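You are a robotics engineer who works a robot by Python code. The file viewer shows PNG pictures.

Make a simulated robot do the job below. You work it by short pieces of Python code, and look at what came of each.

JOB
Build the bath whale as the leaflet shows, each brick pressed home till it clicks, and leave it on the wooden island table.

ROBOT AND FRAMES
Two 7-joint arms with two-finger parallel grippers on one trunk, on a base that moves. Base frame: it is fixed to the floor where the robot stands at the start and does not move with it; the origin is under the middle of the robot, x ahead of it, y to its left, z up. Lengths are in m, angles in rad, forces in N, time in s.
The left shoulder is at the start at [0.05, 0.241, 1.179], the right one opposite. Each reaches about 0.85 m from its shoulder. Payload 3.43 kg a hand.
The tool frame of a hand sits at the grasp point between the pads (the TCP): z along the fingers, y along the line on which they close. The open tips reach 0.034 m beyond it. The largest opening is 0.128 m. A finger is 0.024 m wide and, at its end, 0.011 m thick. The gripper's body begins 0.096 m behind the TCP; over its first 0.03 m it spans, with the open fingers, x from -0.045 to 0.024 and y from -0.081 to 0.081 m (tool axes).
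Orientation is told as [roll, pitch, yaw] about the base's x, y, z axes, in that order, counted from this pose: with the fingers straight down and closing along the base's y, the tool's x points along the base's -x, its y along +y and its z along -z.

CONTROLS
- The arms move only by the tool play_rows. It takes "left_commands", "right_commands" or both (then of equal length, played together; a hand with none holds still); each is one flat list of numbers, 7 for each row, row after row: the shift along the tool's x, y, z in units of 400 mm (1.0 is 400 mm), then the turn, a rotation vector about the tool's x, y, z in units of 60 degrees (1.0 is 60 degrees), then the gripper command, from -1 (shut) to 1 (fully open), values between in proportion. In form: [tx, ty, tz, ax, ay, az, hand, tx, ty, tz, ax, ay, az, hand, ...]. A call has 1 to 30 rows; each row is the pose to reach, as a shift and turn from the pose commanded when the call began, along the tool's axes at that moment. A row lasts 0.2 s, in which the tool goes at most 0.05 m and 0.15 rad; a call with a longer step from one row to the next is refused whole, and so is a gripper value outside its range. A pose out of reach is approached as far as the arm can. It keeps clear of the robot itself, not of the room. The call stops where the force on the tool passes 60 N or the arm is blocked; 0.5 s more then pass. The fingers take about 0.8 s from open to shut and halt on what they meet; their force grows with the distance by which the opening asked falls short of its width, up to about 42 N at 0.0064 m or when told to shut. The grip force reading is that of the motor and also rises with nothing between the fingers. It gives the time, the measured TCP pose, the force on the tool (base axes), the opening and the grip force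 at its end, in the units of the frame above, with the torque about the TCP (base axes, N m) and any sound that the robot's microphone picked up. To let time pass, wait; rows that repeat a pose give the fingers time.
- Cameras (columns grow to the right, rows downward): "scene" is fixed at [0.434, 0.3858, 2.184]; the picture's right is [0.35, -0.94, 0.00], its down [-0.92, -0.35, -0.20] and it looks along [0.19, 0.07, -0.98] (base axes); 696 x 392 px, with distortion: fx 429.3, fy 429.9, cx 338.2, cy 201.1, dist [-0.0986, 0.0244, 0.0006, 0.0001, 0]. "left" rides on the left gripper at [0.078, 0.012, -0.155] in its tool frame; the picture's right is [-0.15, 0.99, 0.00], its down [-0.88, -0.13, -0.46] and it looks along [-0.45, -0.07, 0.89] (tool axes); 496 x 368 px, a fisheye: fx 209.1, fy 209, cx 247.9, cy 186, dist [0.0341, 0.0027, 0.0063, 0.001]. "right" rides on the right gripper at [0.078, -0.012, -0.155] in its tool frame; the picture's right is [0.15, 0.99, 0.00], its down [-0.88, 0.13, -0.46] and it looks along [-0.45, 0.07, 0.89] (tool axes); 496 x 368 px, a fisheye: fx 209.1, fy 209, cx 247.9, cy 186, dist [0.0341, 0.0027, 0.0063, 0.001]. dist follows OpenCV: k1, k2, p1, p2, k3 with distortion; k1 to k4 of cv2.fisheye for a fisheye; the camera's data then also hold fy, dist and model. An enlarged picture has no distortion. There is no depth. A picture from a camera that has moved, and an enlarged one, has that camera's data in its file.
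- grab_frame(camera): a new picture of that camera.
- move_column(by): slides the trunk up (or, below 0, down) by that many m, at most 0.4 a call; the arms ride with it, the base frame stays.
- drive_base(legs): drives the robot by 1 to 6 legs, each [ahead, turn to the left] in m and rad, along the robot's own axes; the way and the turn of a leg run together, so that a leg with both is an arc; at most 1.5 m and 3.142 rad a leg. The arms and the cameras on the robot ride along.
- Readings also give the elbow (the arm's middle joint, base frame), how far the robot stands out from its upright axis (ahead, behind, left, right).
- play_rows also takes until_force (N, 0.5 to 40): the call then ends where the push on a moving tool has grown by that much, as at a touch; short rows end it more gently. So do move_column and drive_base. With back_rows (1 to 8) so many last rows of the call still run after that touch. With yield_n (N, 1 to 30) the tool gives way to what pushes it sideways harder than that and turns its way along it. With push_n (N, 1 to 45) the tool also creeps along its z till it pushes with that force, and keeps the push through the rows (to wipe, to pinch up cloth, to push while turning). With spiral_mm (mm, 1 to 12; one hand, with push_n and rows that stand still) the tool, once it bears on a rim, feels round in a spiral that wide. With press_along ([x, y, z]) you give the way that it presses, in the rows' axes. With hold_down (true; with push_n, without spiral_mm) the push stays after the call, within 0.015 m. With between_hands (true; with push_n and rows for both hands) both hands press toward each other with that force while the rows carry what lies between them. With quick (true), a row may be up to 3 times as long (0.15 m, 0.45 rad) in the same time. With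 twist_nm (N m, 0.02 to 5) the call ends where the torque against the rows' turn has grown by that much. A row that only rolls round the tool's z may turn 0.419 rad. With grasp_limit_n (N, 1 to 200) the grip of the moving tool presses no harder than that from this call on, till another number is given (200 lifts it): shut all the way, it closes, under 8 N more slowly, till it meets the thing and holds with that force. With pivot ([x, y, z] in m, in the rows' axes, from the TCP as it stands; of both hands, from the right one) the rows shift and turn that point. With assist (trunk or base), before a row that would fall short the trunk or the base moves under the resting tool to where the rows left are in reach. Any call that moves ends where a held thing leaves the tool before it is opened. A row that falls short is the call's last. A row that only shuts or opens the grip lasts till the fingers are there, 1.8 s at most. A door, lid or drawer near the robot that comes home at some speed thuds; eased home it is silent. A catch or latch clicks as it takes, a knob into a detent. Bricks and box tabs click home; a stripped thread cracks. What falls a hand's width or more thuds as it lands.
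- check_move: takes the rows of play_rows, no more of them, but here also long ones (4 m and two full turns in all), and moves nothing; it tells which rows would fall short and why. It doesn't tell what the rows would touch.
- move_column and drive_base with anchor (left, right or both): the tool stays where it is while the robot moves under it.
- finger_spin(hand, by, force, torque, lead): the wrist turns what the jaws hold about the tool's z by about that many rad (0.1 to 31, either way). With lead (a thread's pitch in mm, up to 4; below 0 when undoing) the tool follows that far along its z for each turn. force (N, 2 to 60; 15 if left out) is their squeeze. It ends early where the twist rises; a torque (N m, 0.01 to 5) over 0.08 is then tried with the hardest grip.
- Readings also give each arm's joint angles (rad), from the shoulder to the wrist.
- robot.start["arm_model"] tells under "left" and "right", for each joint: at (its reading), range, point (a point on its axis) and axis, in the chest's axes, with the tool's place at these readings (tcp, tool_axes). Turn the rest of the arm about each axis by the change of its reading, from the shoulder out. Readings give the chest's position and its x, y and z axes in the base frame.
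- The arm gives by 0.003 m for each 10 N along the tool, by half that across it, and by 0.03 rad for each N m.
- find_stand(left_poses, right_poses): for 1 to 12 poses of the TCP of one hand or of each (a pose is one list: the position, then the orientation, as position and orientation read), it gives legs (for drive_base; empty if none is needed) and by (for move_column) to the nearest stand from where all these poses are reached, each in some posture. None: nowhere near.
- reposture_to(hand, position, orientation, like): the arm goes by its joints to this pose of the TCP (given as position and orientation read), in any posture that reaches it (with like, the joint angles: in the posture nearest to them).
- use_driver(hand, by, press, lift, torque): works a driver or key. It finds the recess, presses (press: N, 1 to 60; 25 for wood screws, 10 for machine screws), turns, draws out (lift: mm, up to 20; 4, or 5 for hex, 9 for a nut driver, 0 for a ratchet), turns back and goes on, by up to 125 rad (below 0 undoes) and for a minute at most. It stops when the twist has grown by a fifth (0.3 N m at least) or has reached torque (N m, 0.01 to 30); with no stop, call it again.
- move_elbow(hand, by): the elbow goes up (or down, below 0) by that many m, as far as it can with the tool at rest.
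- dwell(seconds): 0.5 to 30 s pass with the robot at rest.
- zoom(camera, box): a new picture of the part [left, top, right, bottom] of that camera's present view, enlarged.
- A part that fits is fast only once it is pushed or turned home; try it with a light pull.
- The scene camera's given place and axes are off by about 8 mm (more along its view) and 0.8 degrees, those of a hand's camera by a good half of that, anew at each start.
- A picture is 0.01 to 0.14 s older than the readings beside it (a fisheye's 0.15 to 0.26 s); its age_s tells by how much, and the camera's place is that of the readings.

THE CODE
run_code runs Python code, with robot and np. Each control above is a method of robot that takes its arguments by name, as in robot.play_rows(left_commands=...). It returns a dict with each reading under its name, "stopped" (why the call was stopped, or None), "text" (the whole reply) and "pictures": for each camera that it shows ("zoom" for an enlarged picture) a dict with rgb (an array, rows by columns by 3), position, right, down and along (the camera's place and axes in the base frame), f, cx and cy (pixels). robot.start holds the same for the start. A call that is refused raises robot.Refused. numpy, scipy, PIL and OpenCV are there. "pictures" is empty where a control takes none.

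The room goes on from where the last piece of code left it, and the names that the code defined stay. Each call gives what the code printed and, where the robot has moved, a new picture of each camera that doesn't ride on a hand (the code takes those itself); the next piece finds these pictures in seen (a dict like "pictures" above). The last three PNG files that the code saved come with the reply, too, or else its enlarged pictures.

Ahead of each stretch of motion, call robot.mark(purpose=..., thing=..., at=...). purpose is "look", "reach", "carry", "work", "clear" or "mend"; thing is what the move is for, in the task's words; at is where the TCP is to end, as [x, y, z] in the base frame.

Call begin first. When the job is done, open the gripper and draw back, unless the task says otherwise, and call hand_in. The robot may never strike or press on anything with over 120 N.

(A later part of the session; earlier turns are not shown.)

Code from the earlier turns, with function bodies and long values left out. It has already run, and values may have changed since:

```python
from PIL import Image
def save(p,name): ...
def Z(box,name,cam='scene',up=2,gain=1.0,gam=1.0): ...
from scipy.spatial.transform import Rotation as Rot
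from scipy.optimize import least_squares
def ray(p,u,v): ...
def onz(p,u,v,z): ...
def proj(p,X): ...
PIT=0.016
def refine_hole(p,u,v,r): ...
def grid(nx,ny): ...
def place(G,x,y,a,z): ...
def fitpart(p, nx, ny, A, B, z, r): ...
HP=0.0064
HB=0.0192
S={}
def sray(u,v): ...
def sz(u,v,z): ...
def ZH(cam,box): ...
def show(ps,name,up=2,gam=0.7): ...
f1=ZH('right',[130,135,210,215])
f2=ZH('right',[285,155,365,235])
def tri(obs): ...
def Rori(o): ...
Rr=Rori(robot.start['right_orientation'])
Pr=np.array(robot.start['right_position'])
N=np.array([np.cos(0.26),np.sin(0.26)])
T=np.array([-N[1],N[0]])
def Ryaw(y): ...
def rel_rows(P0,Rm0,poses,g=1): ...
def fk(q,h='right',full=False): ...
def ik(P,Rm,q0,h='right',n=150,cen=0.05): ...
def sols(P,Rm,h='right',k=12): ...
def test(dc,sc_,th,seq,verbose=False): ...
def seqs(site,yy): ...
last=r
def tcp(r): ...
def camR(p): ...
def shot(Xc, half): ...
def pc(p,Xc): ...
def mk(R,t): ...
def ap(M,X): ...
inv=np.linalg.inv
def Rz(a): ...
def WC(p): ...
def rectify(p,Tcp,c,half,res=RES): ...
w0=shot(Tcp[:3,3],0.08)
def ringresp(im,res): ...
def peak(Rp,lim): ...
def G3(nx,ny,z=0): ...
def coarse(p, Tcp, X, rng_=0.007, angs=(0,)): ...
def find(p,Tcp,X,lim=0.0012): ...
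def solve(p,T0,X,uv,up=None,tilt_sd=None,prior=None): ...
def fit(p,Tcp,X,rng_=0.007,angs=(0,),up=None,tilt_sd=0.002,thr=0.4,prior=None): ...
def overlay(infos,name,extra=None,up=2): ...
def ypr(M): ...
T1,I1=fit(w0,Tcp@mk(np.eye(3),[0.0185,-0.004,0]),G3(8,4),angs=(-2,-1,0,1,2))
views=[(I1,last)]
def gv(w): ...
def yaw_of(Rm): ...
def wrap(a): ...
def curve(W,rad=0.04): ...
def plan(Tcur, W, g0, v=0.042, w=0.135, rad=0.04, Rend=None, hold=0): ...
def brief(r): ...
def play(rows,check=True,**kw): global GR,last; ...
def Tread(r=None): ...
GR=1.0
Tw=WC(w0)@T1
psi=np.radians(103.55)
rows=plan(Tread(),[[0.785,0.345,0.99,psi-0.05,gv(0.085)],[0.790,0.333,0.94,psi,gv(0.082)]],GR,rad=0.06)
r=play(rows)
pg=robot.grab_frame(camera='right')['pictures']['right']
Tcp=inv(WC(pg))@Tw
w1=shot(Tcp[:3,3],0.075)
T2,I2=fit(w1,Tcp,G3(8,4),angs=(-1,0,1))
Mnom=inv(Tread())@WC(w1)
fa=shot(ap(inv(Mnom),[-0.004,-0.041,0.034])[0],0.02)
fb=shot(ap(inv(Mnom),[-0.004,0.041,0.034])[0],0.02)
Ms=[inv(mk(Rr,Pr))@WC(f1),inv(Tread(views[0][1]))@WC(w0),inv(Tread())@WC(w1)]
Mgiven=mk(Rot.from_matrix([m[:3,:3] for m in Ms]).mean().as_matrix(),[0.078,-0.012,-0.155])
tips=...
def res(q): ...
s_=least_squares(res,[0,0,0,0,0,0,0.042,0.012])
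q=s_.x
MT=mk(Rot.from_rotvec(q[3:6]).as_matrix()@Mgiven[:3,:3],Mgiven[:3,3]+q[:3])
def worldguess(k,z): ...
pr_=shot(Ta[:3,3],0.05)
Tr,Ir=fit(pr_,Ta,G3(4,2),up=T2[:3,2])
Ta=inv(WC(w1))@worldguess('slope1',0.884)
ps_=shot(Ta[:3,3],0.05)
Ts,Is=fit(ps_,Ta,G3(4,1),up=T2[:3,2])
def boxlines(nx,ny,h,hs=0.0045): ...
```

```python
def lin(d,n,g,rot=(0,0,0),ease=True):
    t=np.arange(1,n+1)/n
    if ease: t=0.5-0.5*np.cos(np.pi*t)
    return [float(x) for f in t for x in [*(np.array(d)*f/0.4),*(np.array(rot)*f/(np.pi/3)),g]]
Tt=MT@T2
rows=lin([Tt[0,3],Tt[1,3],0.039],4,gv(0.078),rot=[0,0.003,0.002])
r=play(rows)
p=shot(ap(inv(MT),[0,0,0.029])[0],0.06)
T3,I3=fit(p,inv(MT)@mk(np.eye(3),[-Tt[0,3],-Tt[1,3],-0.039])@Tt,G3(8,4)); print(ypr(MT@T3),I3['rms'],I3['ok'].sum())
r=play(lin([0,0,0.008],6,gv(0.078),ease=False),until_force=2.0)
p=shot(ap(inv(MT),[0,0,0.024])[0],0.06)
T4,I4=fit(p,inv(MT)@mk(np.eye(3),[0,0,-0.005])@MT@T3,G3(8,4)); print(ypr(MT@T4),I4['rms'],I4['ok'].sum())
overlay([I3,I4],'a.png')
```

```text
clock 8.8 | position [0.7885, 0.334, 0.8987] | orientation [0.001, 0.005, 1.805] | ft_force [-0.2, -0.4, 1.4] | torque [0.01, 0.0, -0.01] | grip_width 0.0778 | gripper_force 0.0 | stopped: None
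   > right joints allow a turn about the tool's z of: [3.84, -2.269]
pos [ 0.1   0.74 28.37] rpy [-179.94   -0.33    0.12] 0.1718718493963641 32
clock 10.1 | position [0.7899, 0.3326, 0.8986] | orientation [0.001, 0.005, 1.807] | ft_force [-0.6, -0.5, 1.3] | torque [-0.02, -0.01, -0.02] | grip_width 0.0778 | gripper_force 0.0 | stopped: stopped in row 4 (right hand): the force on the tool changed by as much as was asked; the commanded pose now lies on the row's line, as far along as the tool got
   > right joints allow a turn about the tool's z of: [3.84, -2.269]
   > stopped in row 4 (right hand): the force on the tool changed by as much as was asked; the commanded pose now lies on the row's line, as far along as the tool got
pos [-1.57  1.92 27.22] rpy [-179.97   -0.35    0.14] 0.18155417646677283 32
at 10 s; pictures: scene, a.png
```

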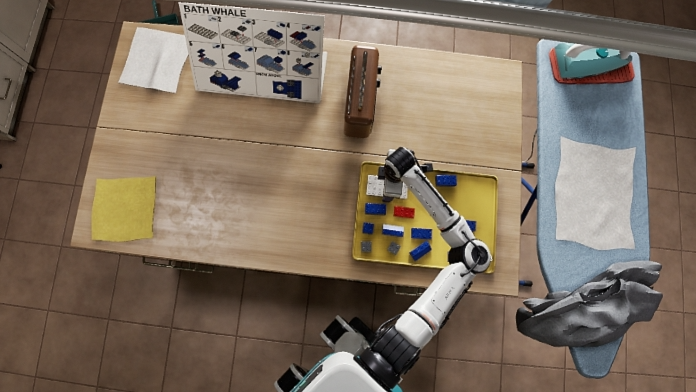

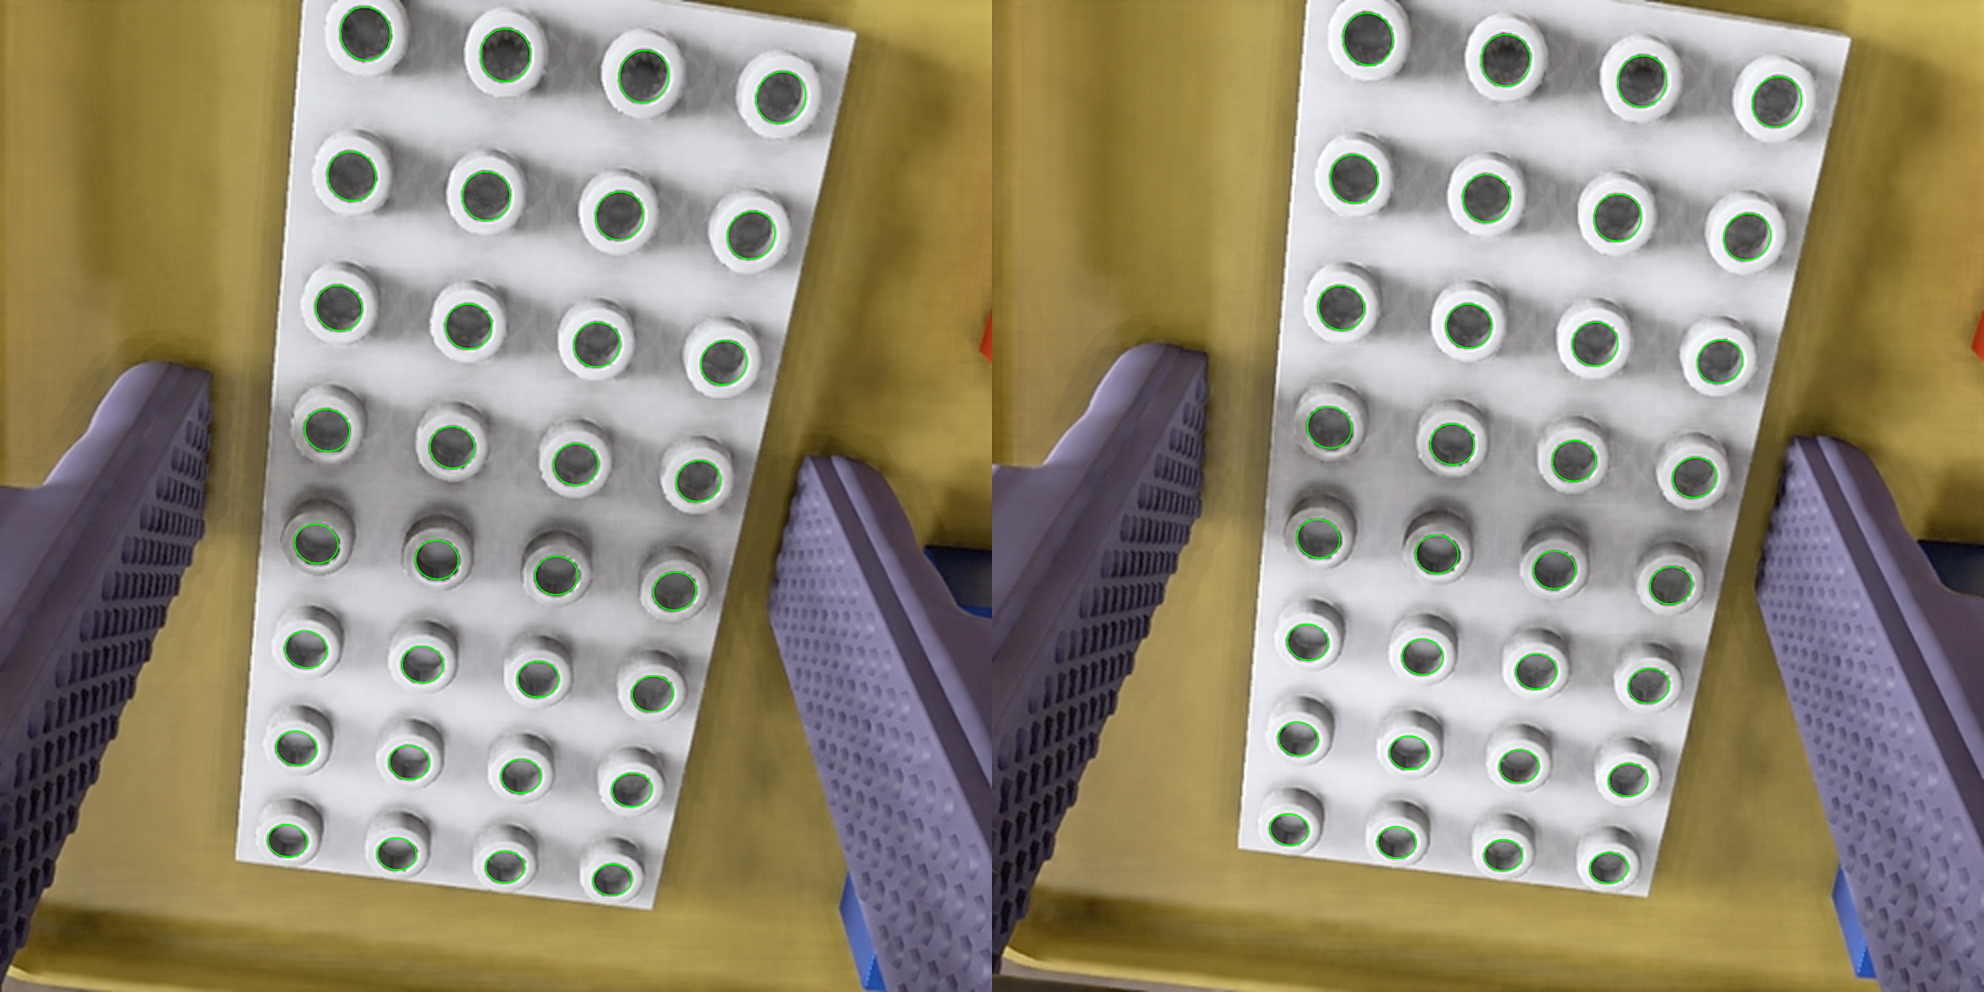

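```python
r=robot.dwell(seconds=0.6); brief(r); print(r['text'])
fa=shot(ap(inv(MT),[0,-0.043,0.034])[0],0.02); fb=shot(ap(inv(MT),[0,0.047,0.030])[0],0.025)
show([fa,fb],'b.png',gam=0.6)
sp=Z([365,165,420,220],'a.png',gam=0.7)
```

```text
clock 10.7 | position [0.7899, 0.3326, 0.8986] | orientation [0.001, 0.005, 1.807] | ft_force [0.5, 0.0, 0.7] | torque [-0.02, -0.01, -0.01] | grip_width 0.0778 | gripper_force 0.0 | stopped: None
clock: 10.7
left_position: [-0.0983, 0.7478, 1.0995]
left_orientation: [0.0, -0.001, 1.159]
left_ft_force: [-0.2, -0.2, 0.5]
left_mean force: [0.05, 0.15, -0.22]
left_torque: [0.03, 0.03, -0.01]
left_grip_width: 0.1279
left_gripper_force: 0.0
left_joint angles: [-0.105, 2.091, 0.297, 1.932, 2.114, -1.538, 0.459]
left_elbow: [-0.3141, 0.5401, 1.339]
right_position: [0.7899, 0.3326, 0.8986]
right_orientation: [0.001, 0.005, 1.807]
right_ft_force: [0.5, 0.0, 0.7]
right_mean force: [-0.57, -0.24, 0.5]
right_torque: [-0.02, -0.01, -0.01]
right_grip_width: 0.0778
right_gripper_force: 0.0
right_joint angles: [-0.253, 1.26, 0.431, 1.595, 1.267, -1.74, -0.754]
right_elbow: [0.6252, 0.0865, 1.0918]
trunk travel left (down, up): [-0.35, 0.051]
robot x, y, heading: [0.1158, 0.258, 1.16]
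stands out: [0.408, 0.28, 0.58, 0.668]
chest position: [0.114, 0.2591, 1.1787]
chest axes: [[0.4013, 0.916, 0.0], [-0.916, 0.4013, 0.0], [0.0, 0.0, 1.0]]
at 11 s; pictures: scene, b.png, a.png
```

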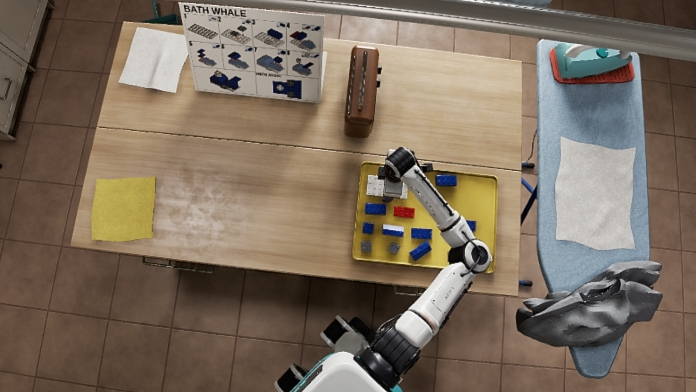

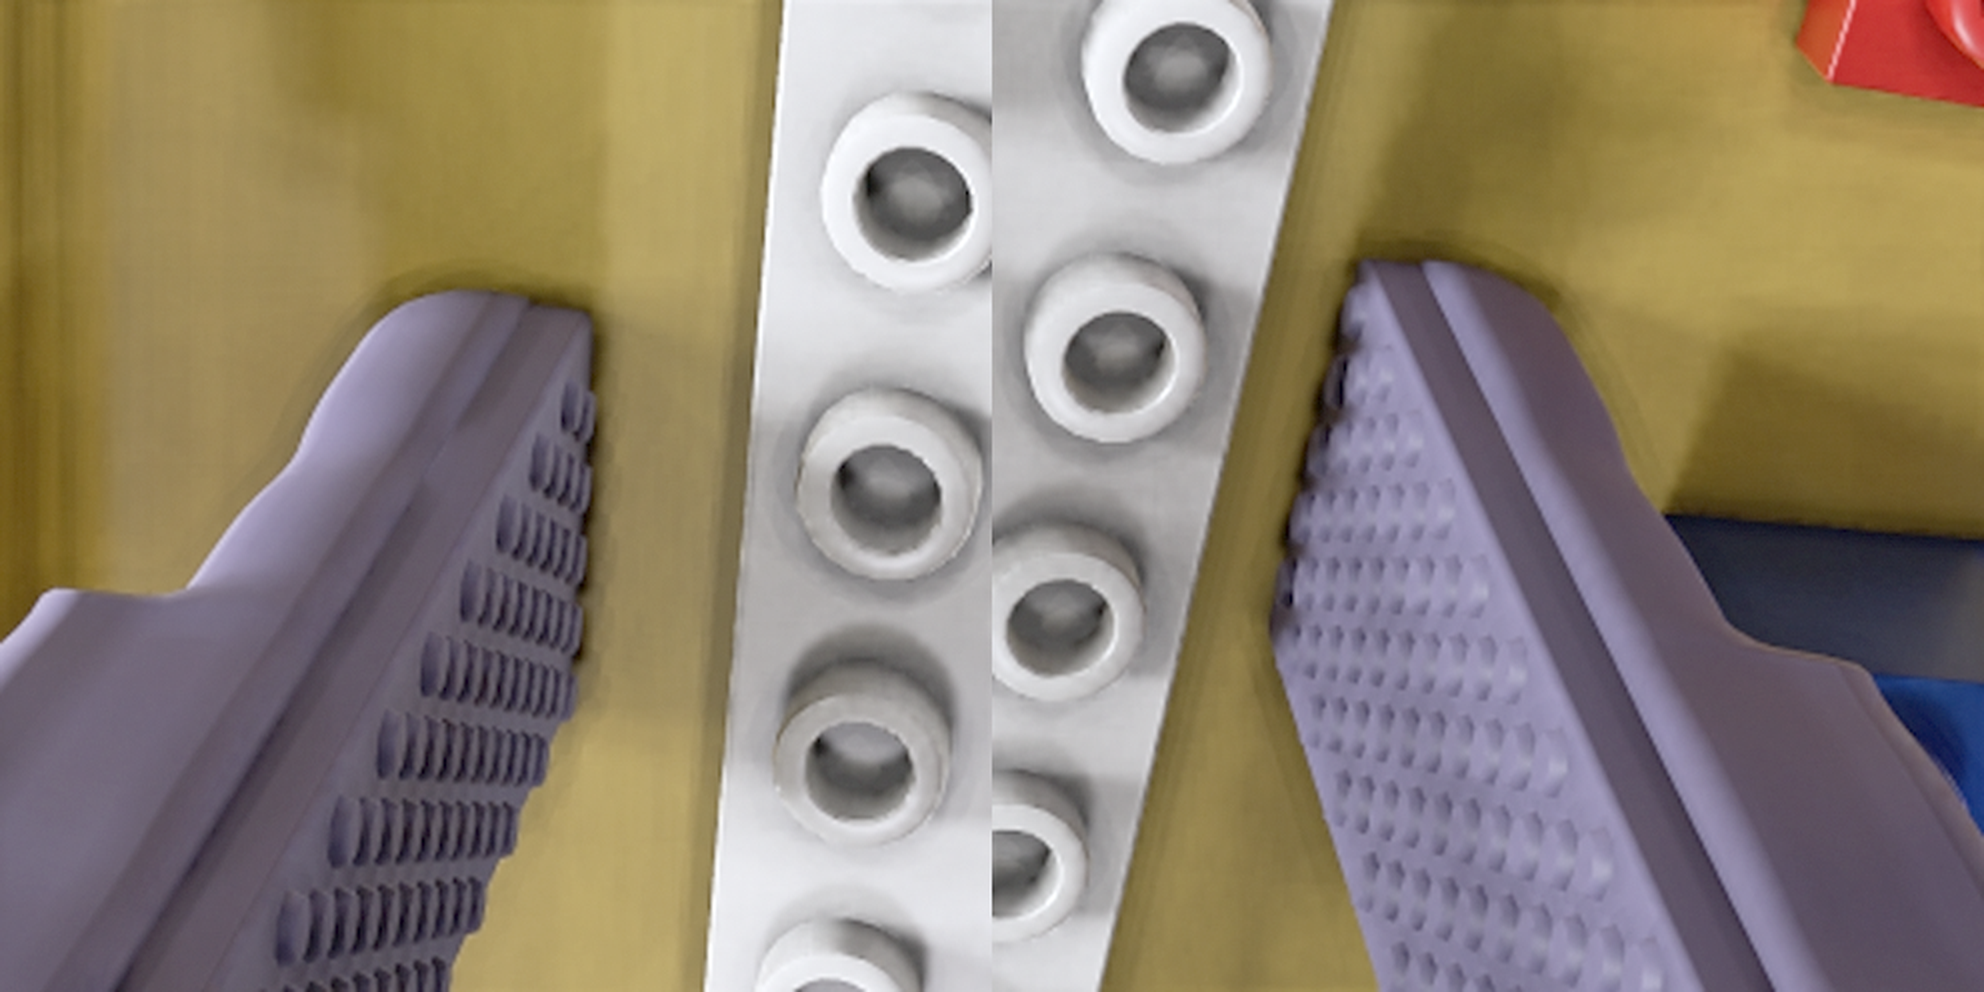

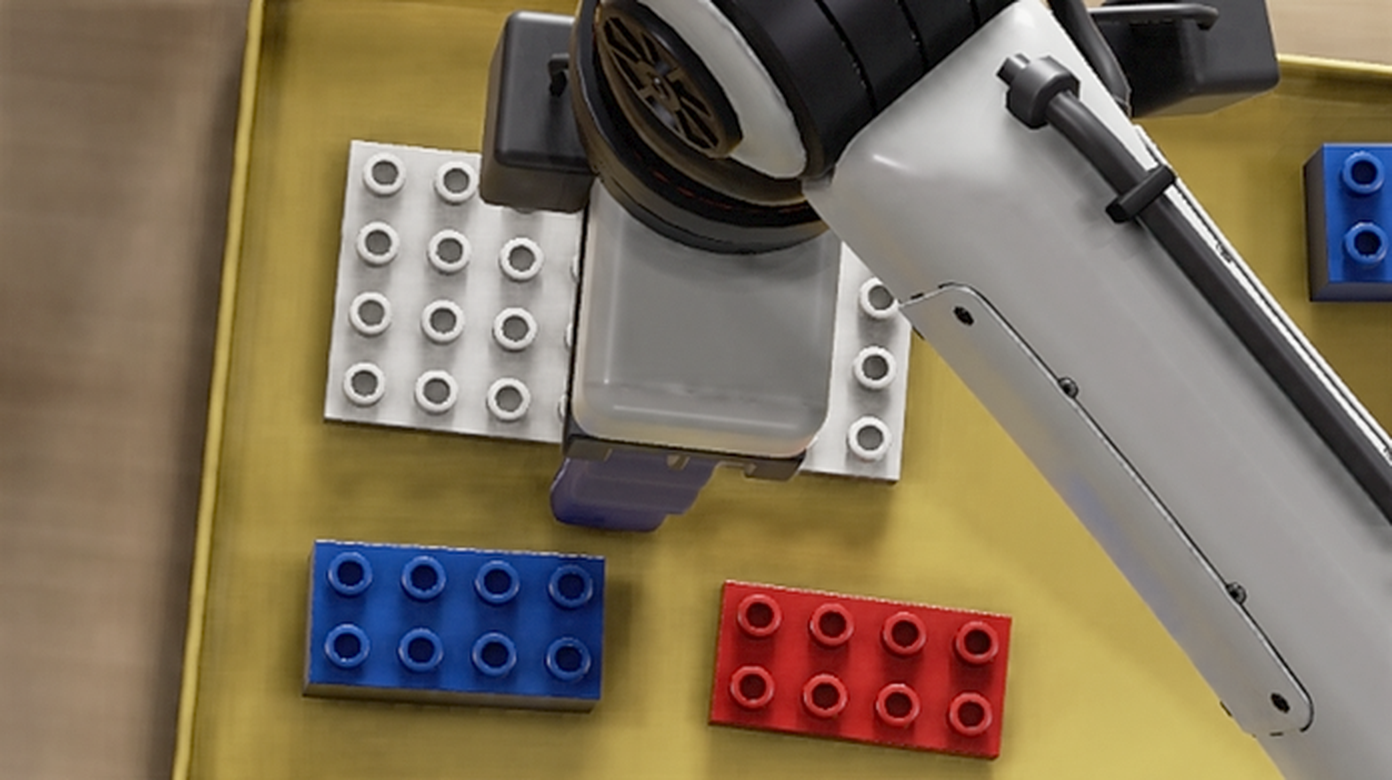

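```python
tips2=tips+[(fa,590,315,1,-1),(fb,1362-992,262,1,1),(fb,1272-992,628,-1,1)]
gaps=[0.064]*4+[0.0438]*4+[0.0389]*3
views2=[(I2,views[1][1]),(I4,last)]
def res(q):
    M=mk(Rot.from_rotvec(q[3:6]).as_matrix()@Mgiven[:3,:3],Mgiven[:3,3]+q[:3]); e=[]
    for (p,u,v,a,b),gp in zip(tips2,gaps):
        X=ap(inv(M),[a*q[7],b*(gp+q[6]),0.034]); e+=list((pc(p,X)[0]-[(u-.5)/2,(v-.5)/2])/(p['f']*0.001))
    for I,r_ in views2:
        e+=list((M[:3,:3]@I['T'][:3,2]-Tread(r_)[:3,:3].T@[0,0,1])[:2]/0.001)
    e+=[((M@T4)[2,3]+0.0109-0.034)/0.0001]
    e+=list(q[:3]/0.004)
    return np.array(e)
s_=least_squares(res,[0,0,0,0,0,0,0.001,0.012]); print(s_.x,s_.fun.round(1))
q=s_.x; MT=mk(Rot.from_rotvec(q[3:6]).as_matrix()@Mgiven[:3,:3],Mgiven[:3,3]+q[:3]); HS=0.0045
Tt=MT@T4; print('plate in tool',ypr(Tt))
rows=lin([0,0.001,-0.0005],1,-1)+lin([0,0.001,-0.0005],1,-1)*3
r=play(rows)
p=shot(ap(inv(MT),[0,0,0.024])[0],0.06)
T5,I5=fit(p,T4,G3(8,4)); print(ypr(MT@T5),I5['rms'],I5['ok'].sum())
overlay([I5],'a.png')
```

```text
[ 0.0036  0.0032 -0.0043  0.0054  0.0019  0.0043  0.0012  0.0118] [ 1.   0.8  0.9 -0.5 -1.  -1.1 -0.5  0.3 -0.3  0.6 -1.2 -2.4 -0.2 -0.7  0.9  2.2 -0.5  0.9  0.6 -0.9  0.1  0.6 -1.1 -0.9  1.1  0.7  0.2  0.9  0.8 -1.1]
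plate in tool pos [ 0.14  1.77 23.12] rpy [-179.91   -0.35    0.14]
clock 12.1 | position [0.7894, 0.3312, 0.8991] | orientation [0.001, 0.005, 1.805] | ft_force [0.5, 0.1, -0.2] | torque [-0.02, 0.0, 0.01] | grip_width 0.0626 | gripper_force 42.4 | stopped: None
   > right joints allow a turn about the tool's z of: [3.84, -2.269]
pos [ 0.01 -0.29 24.09] rpy [-179.93   -0.41    0.25] 0.18368593029104172 32
at 12 s; pictures: scene, a.png
```

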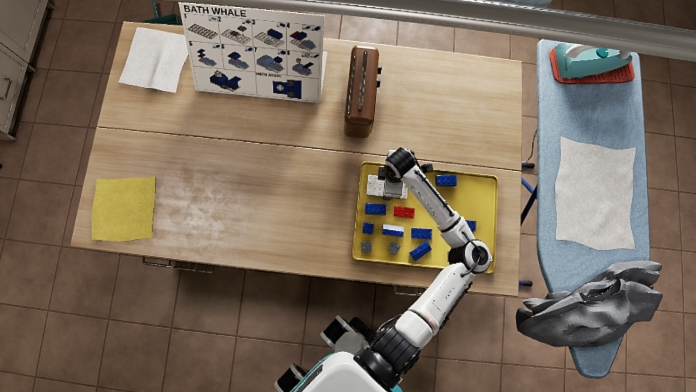

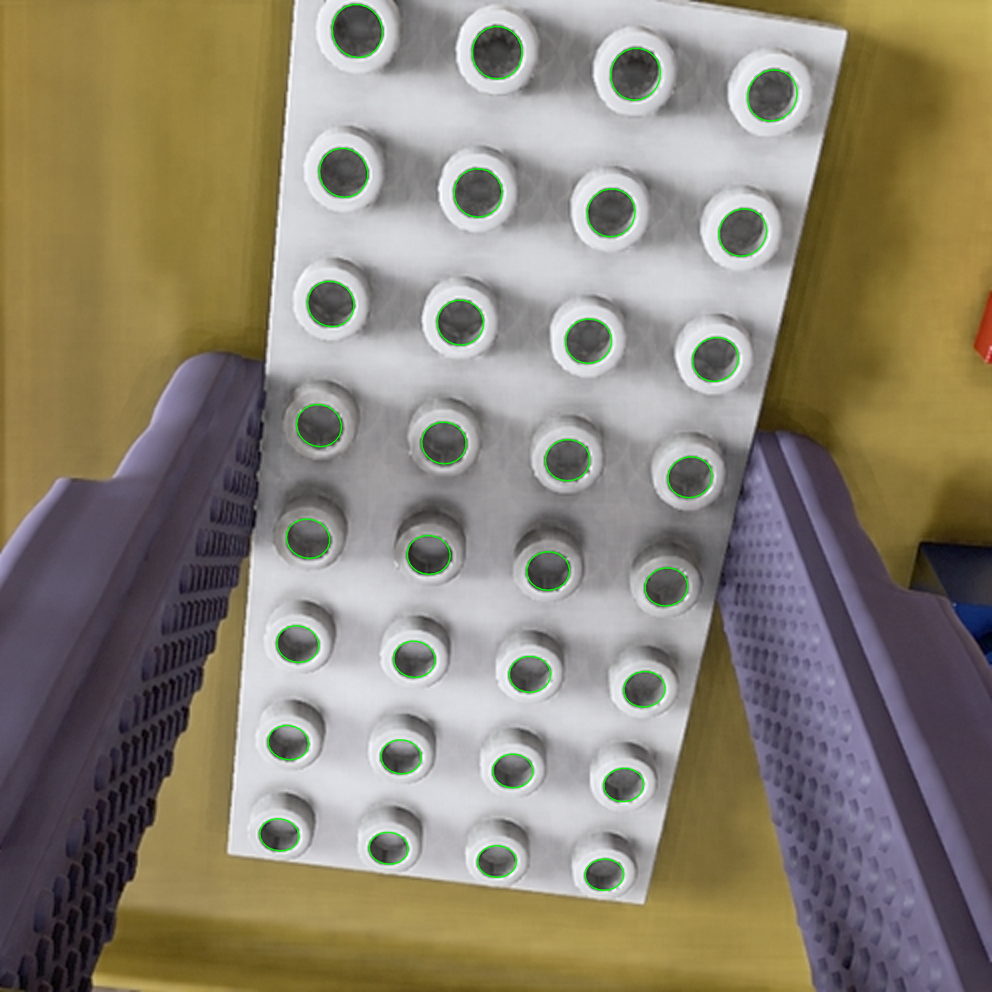

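```python
def level_R(Tt,yaw):
    # tool orientation with this yaw in which the held part is level
    n=Tt[:3,2]; ax=np.cross(n,[0,0,-1.]); return Ryaw(yaw)@Rot.from_rotvec(ax).as_matrix()
site=np.array([0.600,0.4906]); psi0=0.26
Tc=Tread(); P=Tc[:3,3]; y0=yaw_of(Tc[:3,:3])
robot.mark(purpose='carry',thing='white base plate',at=[*site,0.897])
Tt=MT@T5
rows=plan(Tc,[[P[0],P[1],0.965,y0,-1],[*site,0.965,psi0,-1],[*site,0.906,psi0,-1]],-1,rad=0.035,Rend=level_R(Tt,psi0))
print(len(rows)//7); r=play(rows); print(r['right_joint angles'])
r=play(lin([0,0,0.016],8,-1,ease=False),until_force=3.0)
p=shot(ap(inv(MT),[0,0,0.024])[0],0.06)
T6,I6=fit(p,T5,G3(8,4)); print(ypr(MT@T6),I6['rms'],I6['ok'].sum()); print(ypr(Tread()@MT@T6))
overlay([I6],'a.png')
```

```text
16
clock 15.7 | position [0.5999, 0.4937, 0.9066] | orientation [0.006, 0.009, 0.263] | ft_force [0.2, -0.9, -0.5] | torque [-0.01, 0.04, 0.03] | grip_width 0.0626 | gripper_force 42.1 | stopped: None
   > right joints allow a turn about the tool's z of: [1.745, -4.538]
[-0.791, 2.171, 0.417, 1.937, 1.847, -1.007, 1.532]
clock 17.6 | position [0.6015, 0.4927, 0.8953] | orientation [0.007, 0.008, 0.257] | ft_force [-0.8, 0.0, 0.4] | torque [-0.02, -0.03, -0.01] | grip_width 0.0626 | gripper_force 41.7 | stopped: stopped in row 7 (right hand): the force on the tool changed by as much as was asked; the commanded pose now lies on the row's line, as far along as the tool got
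   > right joints allow a turn about the tool's z of: [1.745, -4.538]
   > stopped in row 7 (right hand): the force on the tool changed by as much as was asked; the commanded pose now lies on the row's line, as far along as the tool got
pos [-0.11 -0.22 23.93] rpy [-179.87   -0.3     0.24] 0.1474859505776952 32
pos [601.44 492.63 871.37] rpy [  -0.27   -0.16 -165.52]
at 18 s; pictures: scene, a.png
```

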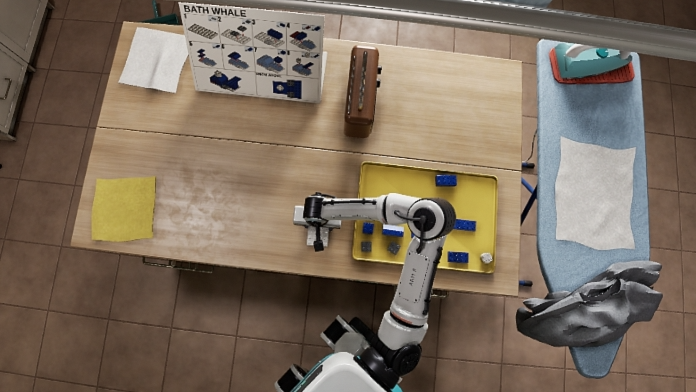

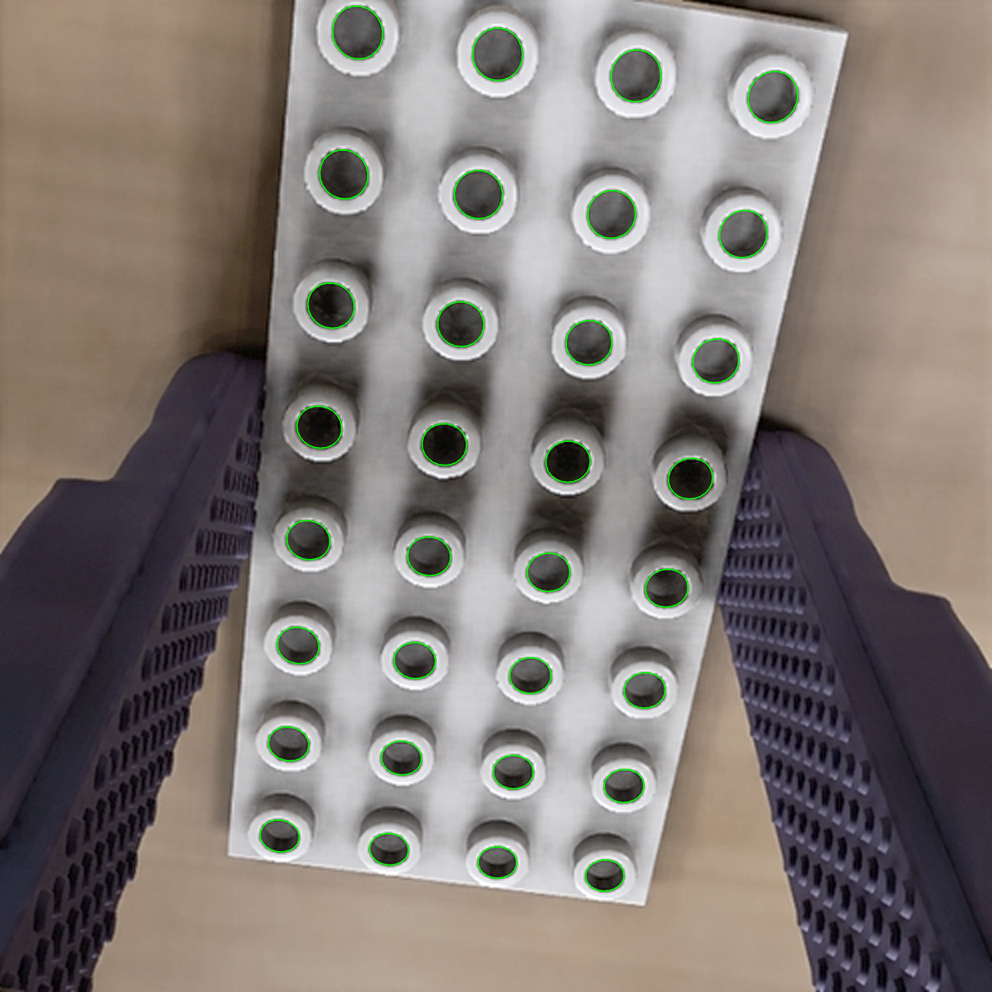

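```python
from PIL import ImageDraw
ZT=0.8646  # tray floor
Twh=Tread(views[1][1])@MT@T2
dims={'brickA':(4,2,HB),'b22':(2,2,HB),'slope1':(4,2,HB),'slope2':(4,2,HB),'plate1':(4,2,HP),'plate2':(4,2,HP),'red':(4,2,HP),'grey1':(2,2,HP),'grey2':(2,2,HP),'brickB':(4,2,HB),'p26':(6,2,HP),'round':(2,2,HB)}
STUD={k:G3(v[0],v[1]) for k,v in dims.items()}
STUD['slope1']=G3(4,1)+[0,-0.008,0]; STUD['slope2']=STUD['slope1'].copy()
da=np.arctan2(Twh[1,0],Twh[0,0])-S['white'][2]
def s2w(xy): return Rz(da)[:2,:2]@(np.array(xy)[:2]-S['white'][:2])+Twh[:2,3]
PW={}
for k,(nx,ny,h) in dims.items():
    M=mk(Rz(S[k][2]+da+(np.pi if k=='slope2' else 0)),[*s2w(S[k]),ZT+h+HS])
    if k.startswith('slope'): M=M@mk(np.eye(3),[0,0.008,0])
    PW[k]=M
def upc(): return (Tread()@MT)[:3,:3].T@[0,0,1]
def look(k,rng_=0.007,upd=True,half=None):
    Tc_=inv(Tread()@MT)@PW[k]
    p=shot(Tc_[:3,3],half or dims[k][0]*0.008+0.016)
    T_,I=fit(p,Tc_,STUD[k],rng_=rng_,up=upc(),tilt_sd=0.002)
    W=Tread()@MT@T_
    print(k,'rms %.2f n %d'%(I['rms'],I['ok'].sum()),'world',ypr(W),'moved',((W-PW[k])[:3,3]*1000).round(1))
    if upd and I['rms']<0.6: PW[k]=W
    return T_,I
_,Ia=look('grey1'); _,Ib=look('b22',upd=False); overlay([Ia,Ib],'b.png')
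# inner foot of the tray wall and rim, from the scene picture
rim=[s2w(x) for x in [(0.5334,0.3787),(0.6418,-0.0505),(0.9489,0.0377),(0.8352,0.4638)]]
def rect(M,x0,x1,y0,y1): return ap(M,np.array([[x0,y0,0],[x1,y0,0],[x1,y1,0],[x0,y1,0]]))[:,:2]
def drawmap(grips,name,skip=()):
    im=Image.new('RGB',(1400,1050),'white'); D=ImageDraw.Draw(im)
    def px(p): return (float((0.25-p@T)*2800),float((0.95-p@N)*2800))
    D.polygon([px(p) for p in rim],outline='orange')
    for k,M in PW.items():
        if k in skip: continue
        nx,ny,h=dims[k]; D.polygon([px(p) for p in rect(M,-nx*.008,nx*.008,-ny*.008,ny*.008)],outline='blue'); D.text(px(M[:2,3]),k,fill='black')
    for k,a,off,op in grips:
        M=PW[k]@mk(Rz(np.radians(a)),[0,0,0])
        for sg in(1,-1): D.polygon([px(p) for p in rect(M,off-.012,off+.012,sg*op/2,sg*(op/2+0.012))],outline='red')
    im.save(name)
drawmap([('grey1',0,0.01,0.042),('grey2',90,0.01,0.042),('brickA',90,0,0.074),('red',90,0,0.074),('brickB',90,0,0.074),('plate1',90,0,0.074),('plate2',90,0,0.074),('slope1',90,0,0.074),('slope2',90,0,0.074),('p26',90,0,0.106),('round',-45,0,0.042)],'a.png')
```

```text
grey1 rms 0.07 n 4 world pos [587.76 333.27 875.34] rpy [ -0.02   0.   -71.6 ] moved [-0.9 -0.5 -0.2]
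b22 rms 0.13 n 4 world pos [641.86 346.71 888.07] rpy [ -0.06  -0.02 -79.3 ] moved [-1.1 -0.4 -0.2]
at 18 s; pictures: b.png, a.png
```

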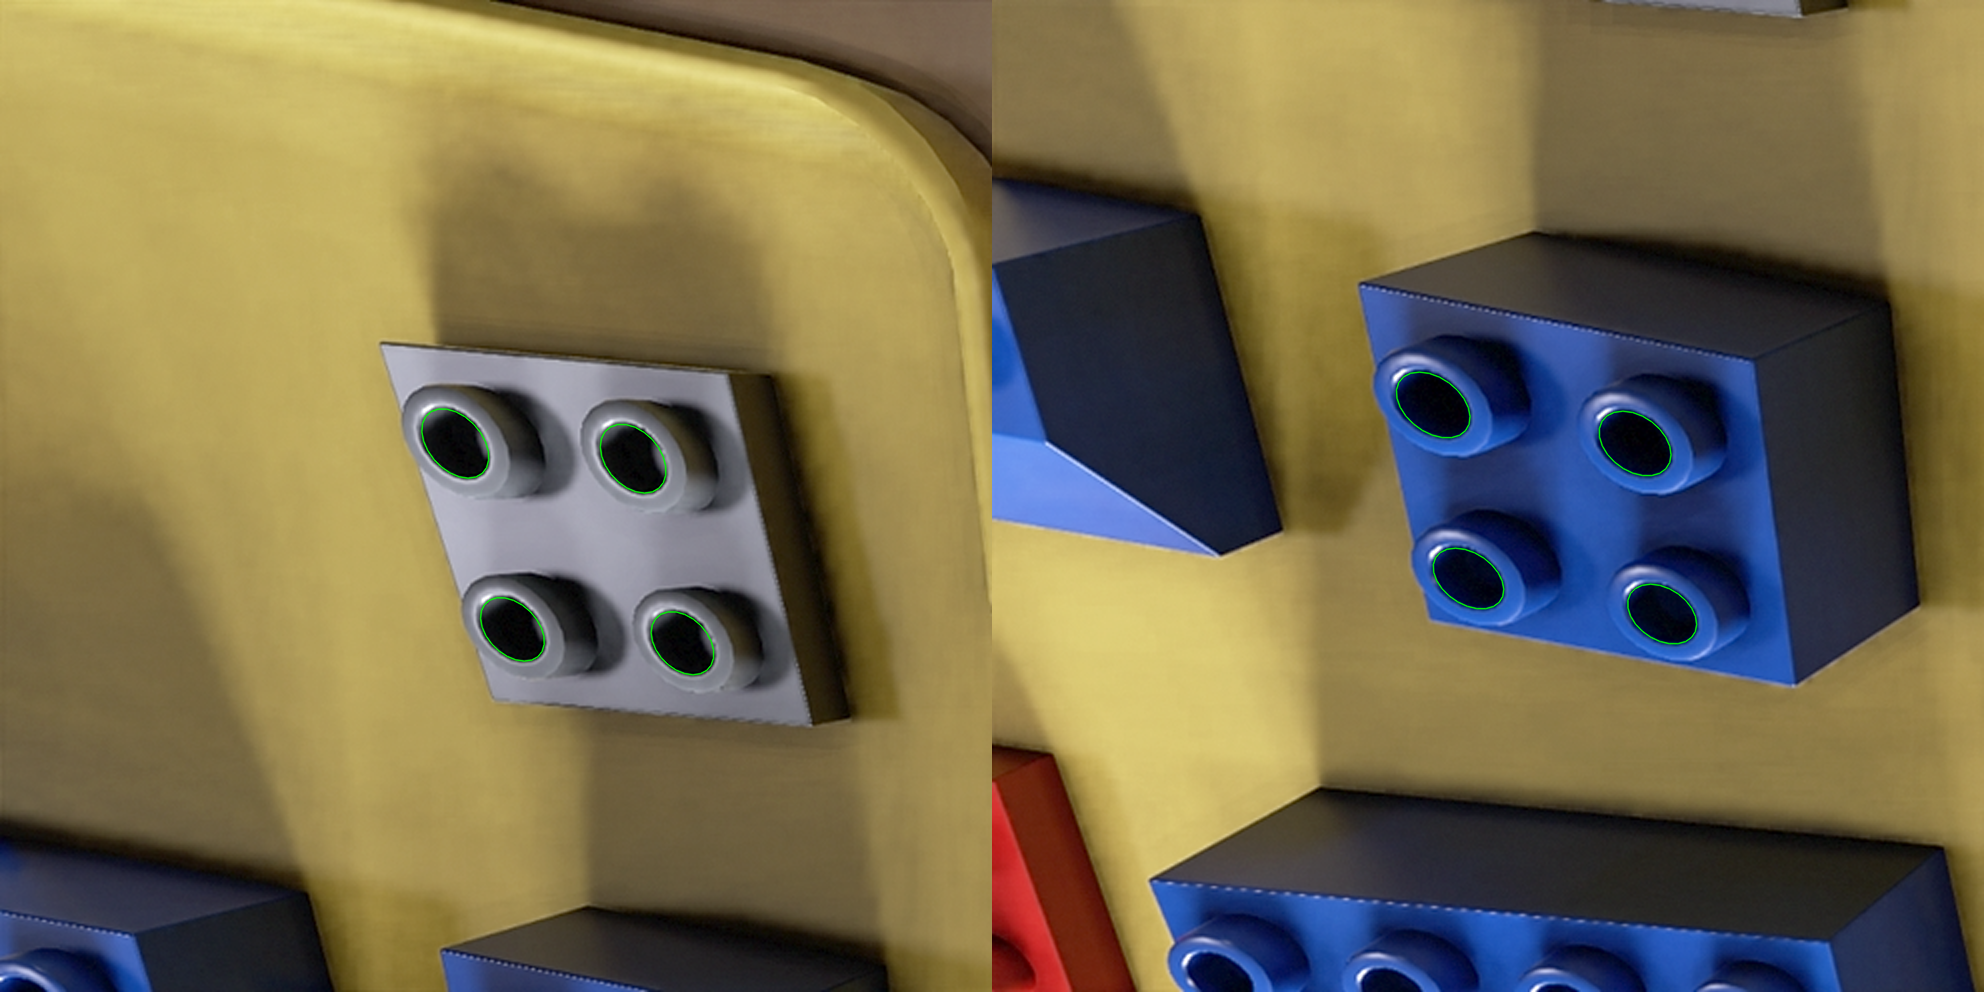

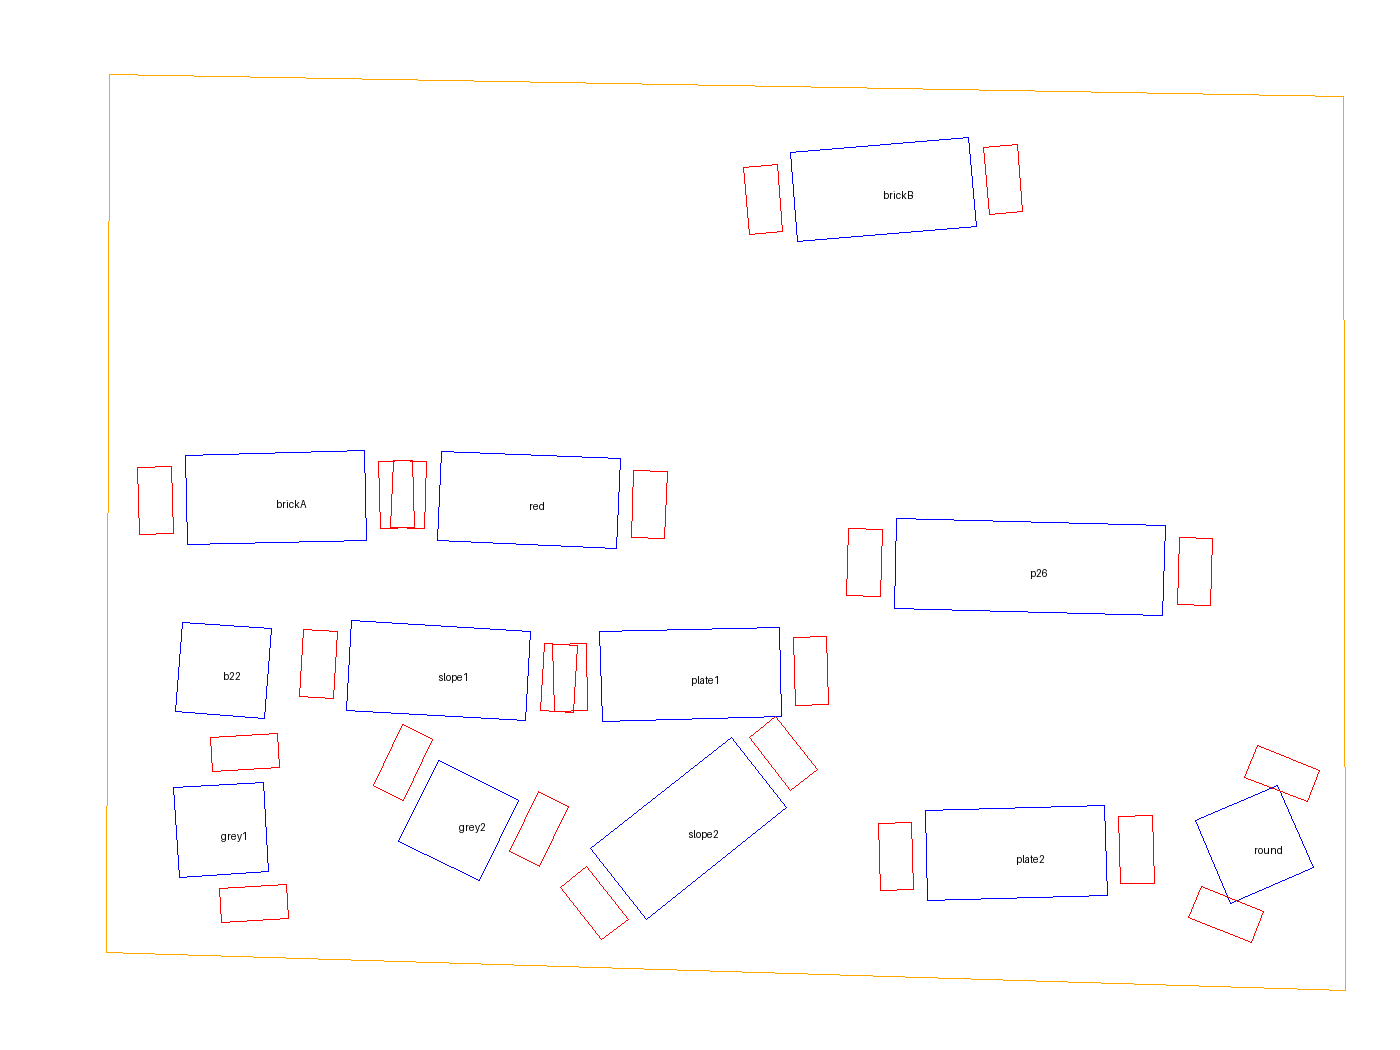

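```python
_plan=plan
def plan2(Tcur,W,gs,**kw):
    # W: [x,y,z,yaw]; gs: grip value used on the way to each waypoint
    n=len(W); W5=[[*w,-1+2*(i+1)/n] for i,w in enumerate(W)]
    rows=np.array(_plan(Tcur,W5,-1,**kw)).reshape(-1,7)
    idx=np.clip(np.ceil((rows[:,6]+1)/2*n-1e-6).astype(int)-1,0,n-1)
    rows[:,6]=np.array(gs)[idx]; return [float(x) for x in rows.ravel()]
Wm=Tread()@MT@T6
a=np.arctan2(Wm[1,0],Wm[0,0])+np.pi
WM=mk(Rz(a),Wm[:3,3]); print('model frame',ypr(WM))
def pyaw(M): return np.arctan2(M[1,0],M[0,0])
def grasp_pose(k,yaw_near,offx=0.0,offy=0.0,tipup=0.001,sym=np.pi/2,base=0.0):
    # tool pose so that the part's centre is at tool (offx,offy), tips tipup over its underside
    a=pyaw(PW[k])+base; a=a+np.round((yaw_near-a)/sym)*sym
    Rm=Ryaw(a); P=PW[k][:3,3]-Rm@[offx,offy,0]; P[2]=PW[k][2,3]-HS-dims[k][2]+tipup+0.034
    return P,a
def release_to(Pg,yaw,w_open,w_next,zsafe,zhov,thing,rad=0.03):
    Tc=Tread(); P=Tc[:3,3]; y0=yaw_of(Tc[:3,:3]); yaw=y0+wrap(yaw-y0)
    robot.mark(purpose='reach',thing=thing,at=[float(x) for x in Pg])
    rows=[0,0,0,0,0,0,gv(w_open)]+plan2(Tc,[[P[0],P[1],zsafe,y0],[Pg[0],Pg[1],zsafe,yaw],[Pg[0],Pg[1],zhov,yaw]],[gv(w_open),gv(w_next),gv(w_next)],rad=rad)
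    print(len(rows)//7,'rows'); return play(rows)
Pg,yg=grasp_pose('grey1',np.radians(108),offx=-0.010,offy=0.001); print(Pg,np.degrees(yg))
r=release_to(Pg,yg,0.078,0.041,0.955,0.926,'first grey 2x2 plate'); print(r['right_joint angles'])
Tg,Ig=look('grey1',half=0.045); print('in tool',ypr(MT@Tg))
overlay([Ig],'a.png')
```

```text
model frame pos [601.44 492.63 871.37] rpy [ 0.    0.   14.48]
[0.5919 0.3241 0.8994] 108.39503203554166
17 rows
clock 21.9 | position [0.5907, 0.3222, 0.9257] | orientation [0.0, 0.005, 1.894] | ft_force [-0.2, -0.7, 0.2] | torque [0.03, 0.0, -0.01] | grip_width 0.0408 | gripper_force 0.0 | stopped: None
   > right joints allow a turn about the tool's z of: [3.142, -2.793]
[-0.717, 1.145, 0.817, 2.382, 1.382, -1.84, -0.248]
grey1 rms 0.05 n 4 world pos [588.78 331.91 873.02] rpy [ -0.     0.01 -71.7 ] moved [ 1.  -1.4 -2.3]
in tool pos [-10.09  -1.26  52.63] rpy [180.    -0.29   0.21]
at 22 s; pictures: scene, a.png
```

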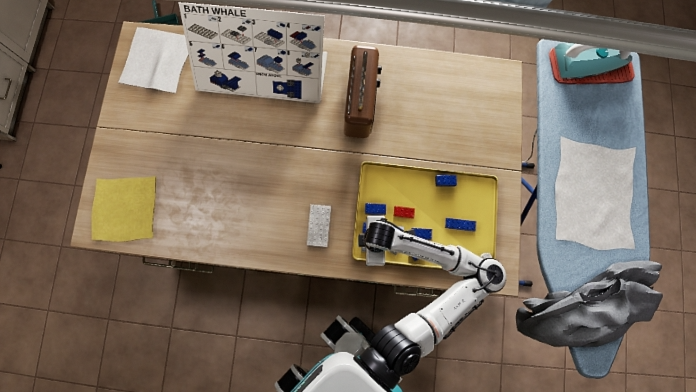

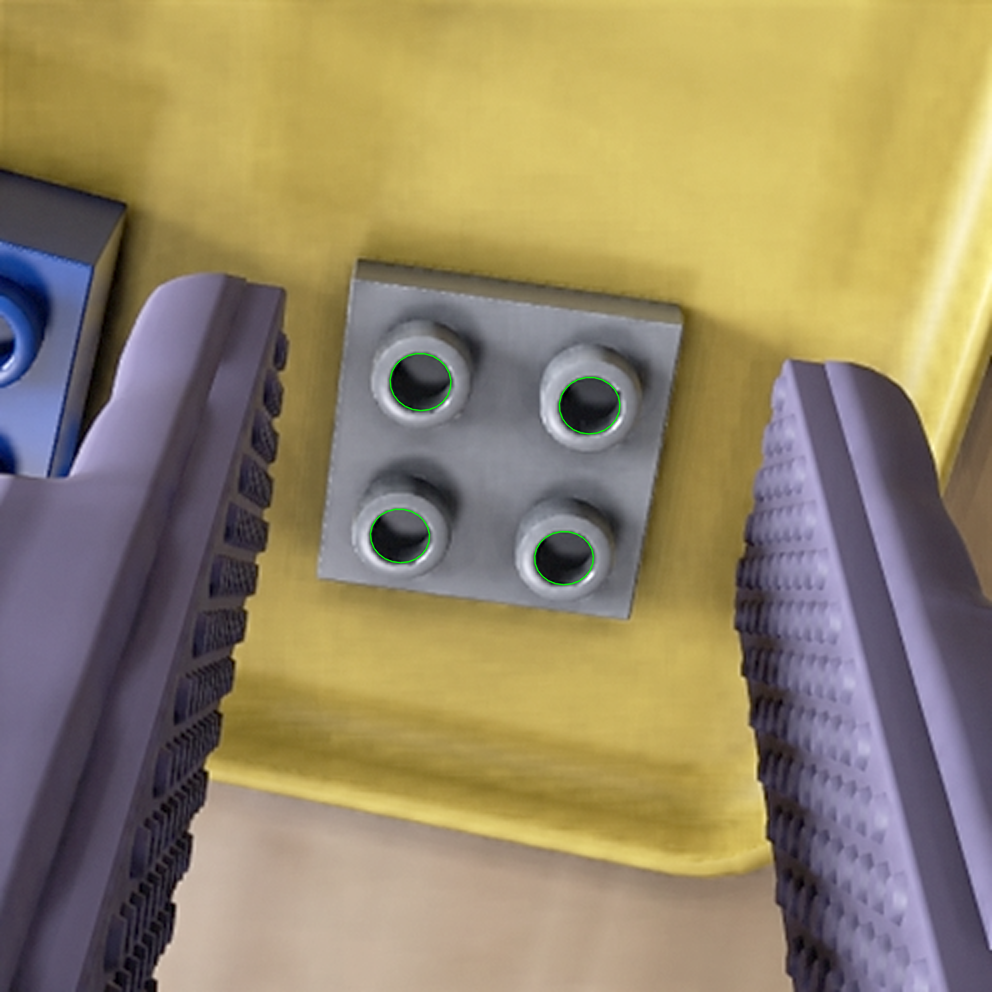

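```python
Is_=[]
for k in('grey2','slope1','red','plate1'):
    T_,I=look(k,upd=False); Is_.append(I); print('   floor',((Tread()@MT@T_)[2,3]-HS-dims[k][2]).round(4))
overlay(Is_[:2],'a.png')
pg=Ig['p']; print(ypr(inv(Tread())@WC(pg)))
```

```text
grey2 rms 0.09 n 4 world pos [612.17 250.25 872.3 ] rpy [  -0.      0.   -101.48] moved [-0.4 -1.9 -3.2]
   floor 0.8614
slope1 rms 0.03 n 4 world pos [662.15 270.88 885.83] rpy [ -0.     0.   -78.54] moved [-0.4 -1.9 -2.5]
   floor 0.8621
red rms 0.04 n 8 world pos [729.27 254.86 873.32] rpy [  0.01   0.   -77.65] moved [-0.7 -2.5 -2.2]
   floor 0.8624
plate1 rms 0.05 n 6 world pos [683.73 183.37 873.38] rpy [  0.    -0.01 -73.78] moved [-0.8 -2.2 -2.1]
   floor 0.8625
pos [  77.04  -12.95 -155.62] rpy [-27.    -0.2   81.61]
at 22 s; pictures: a.png
```

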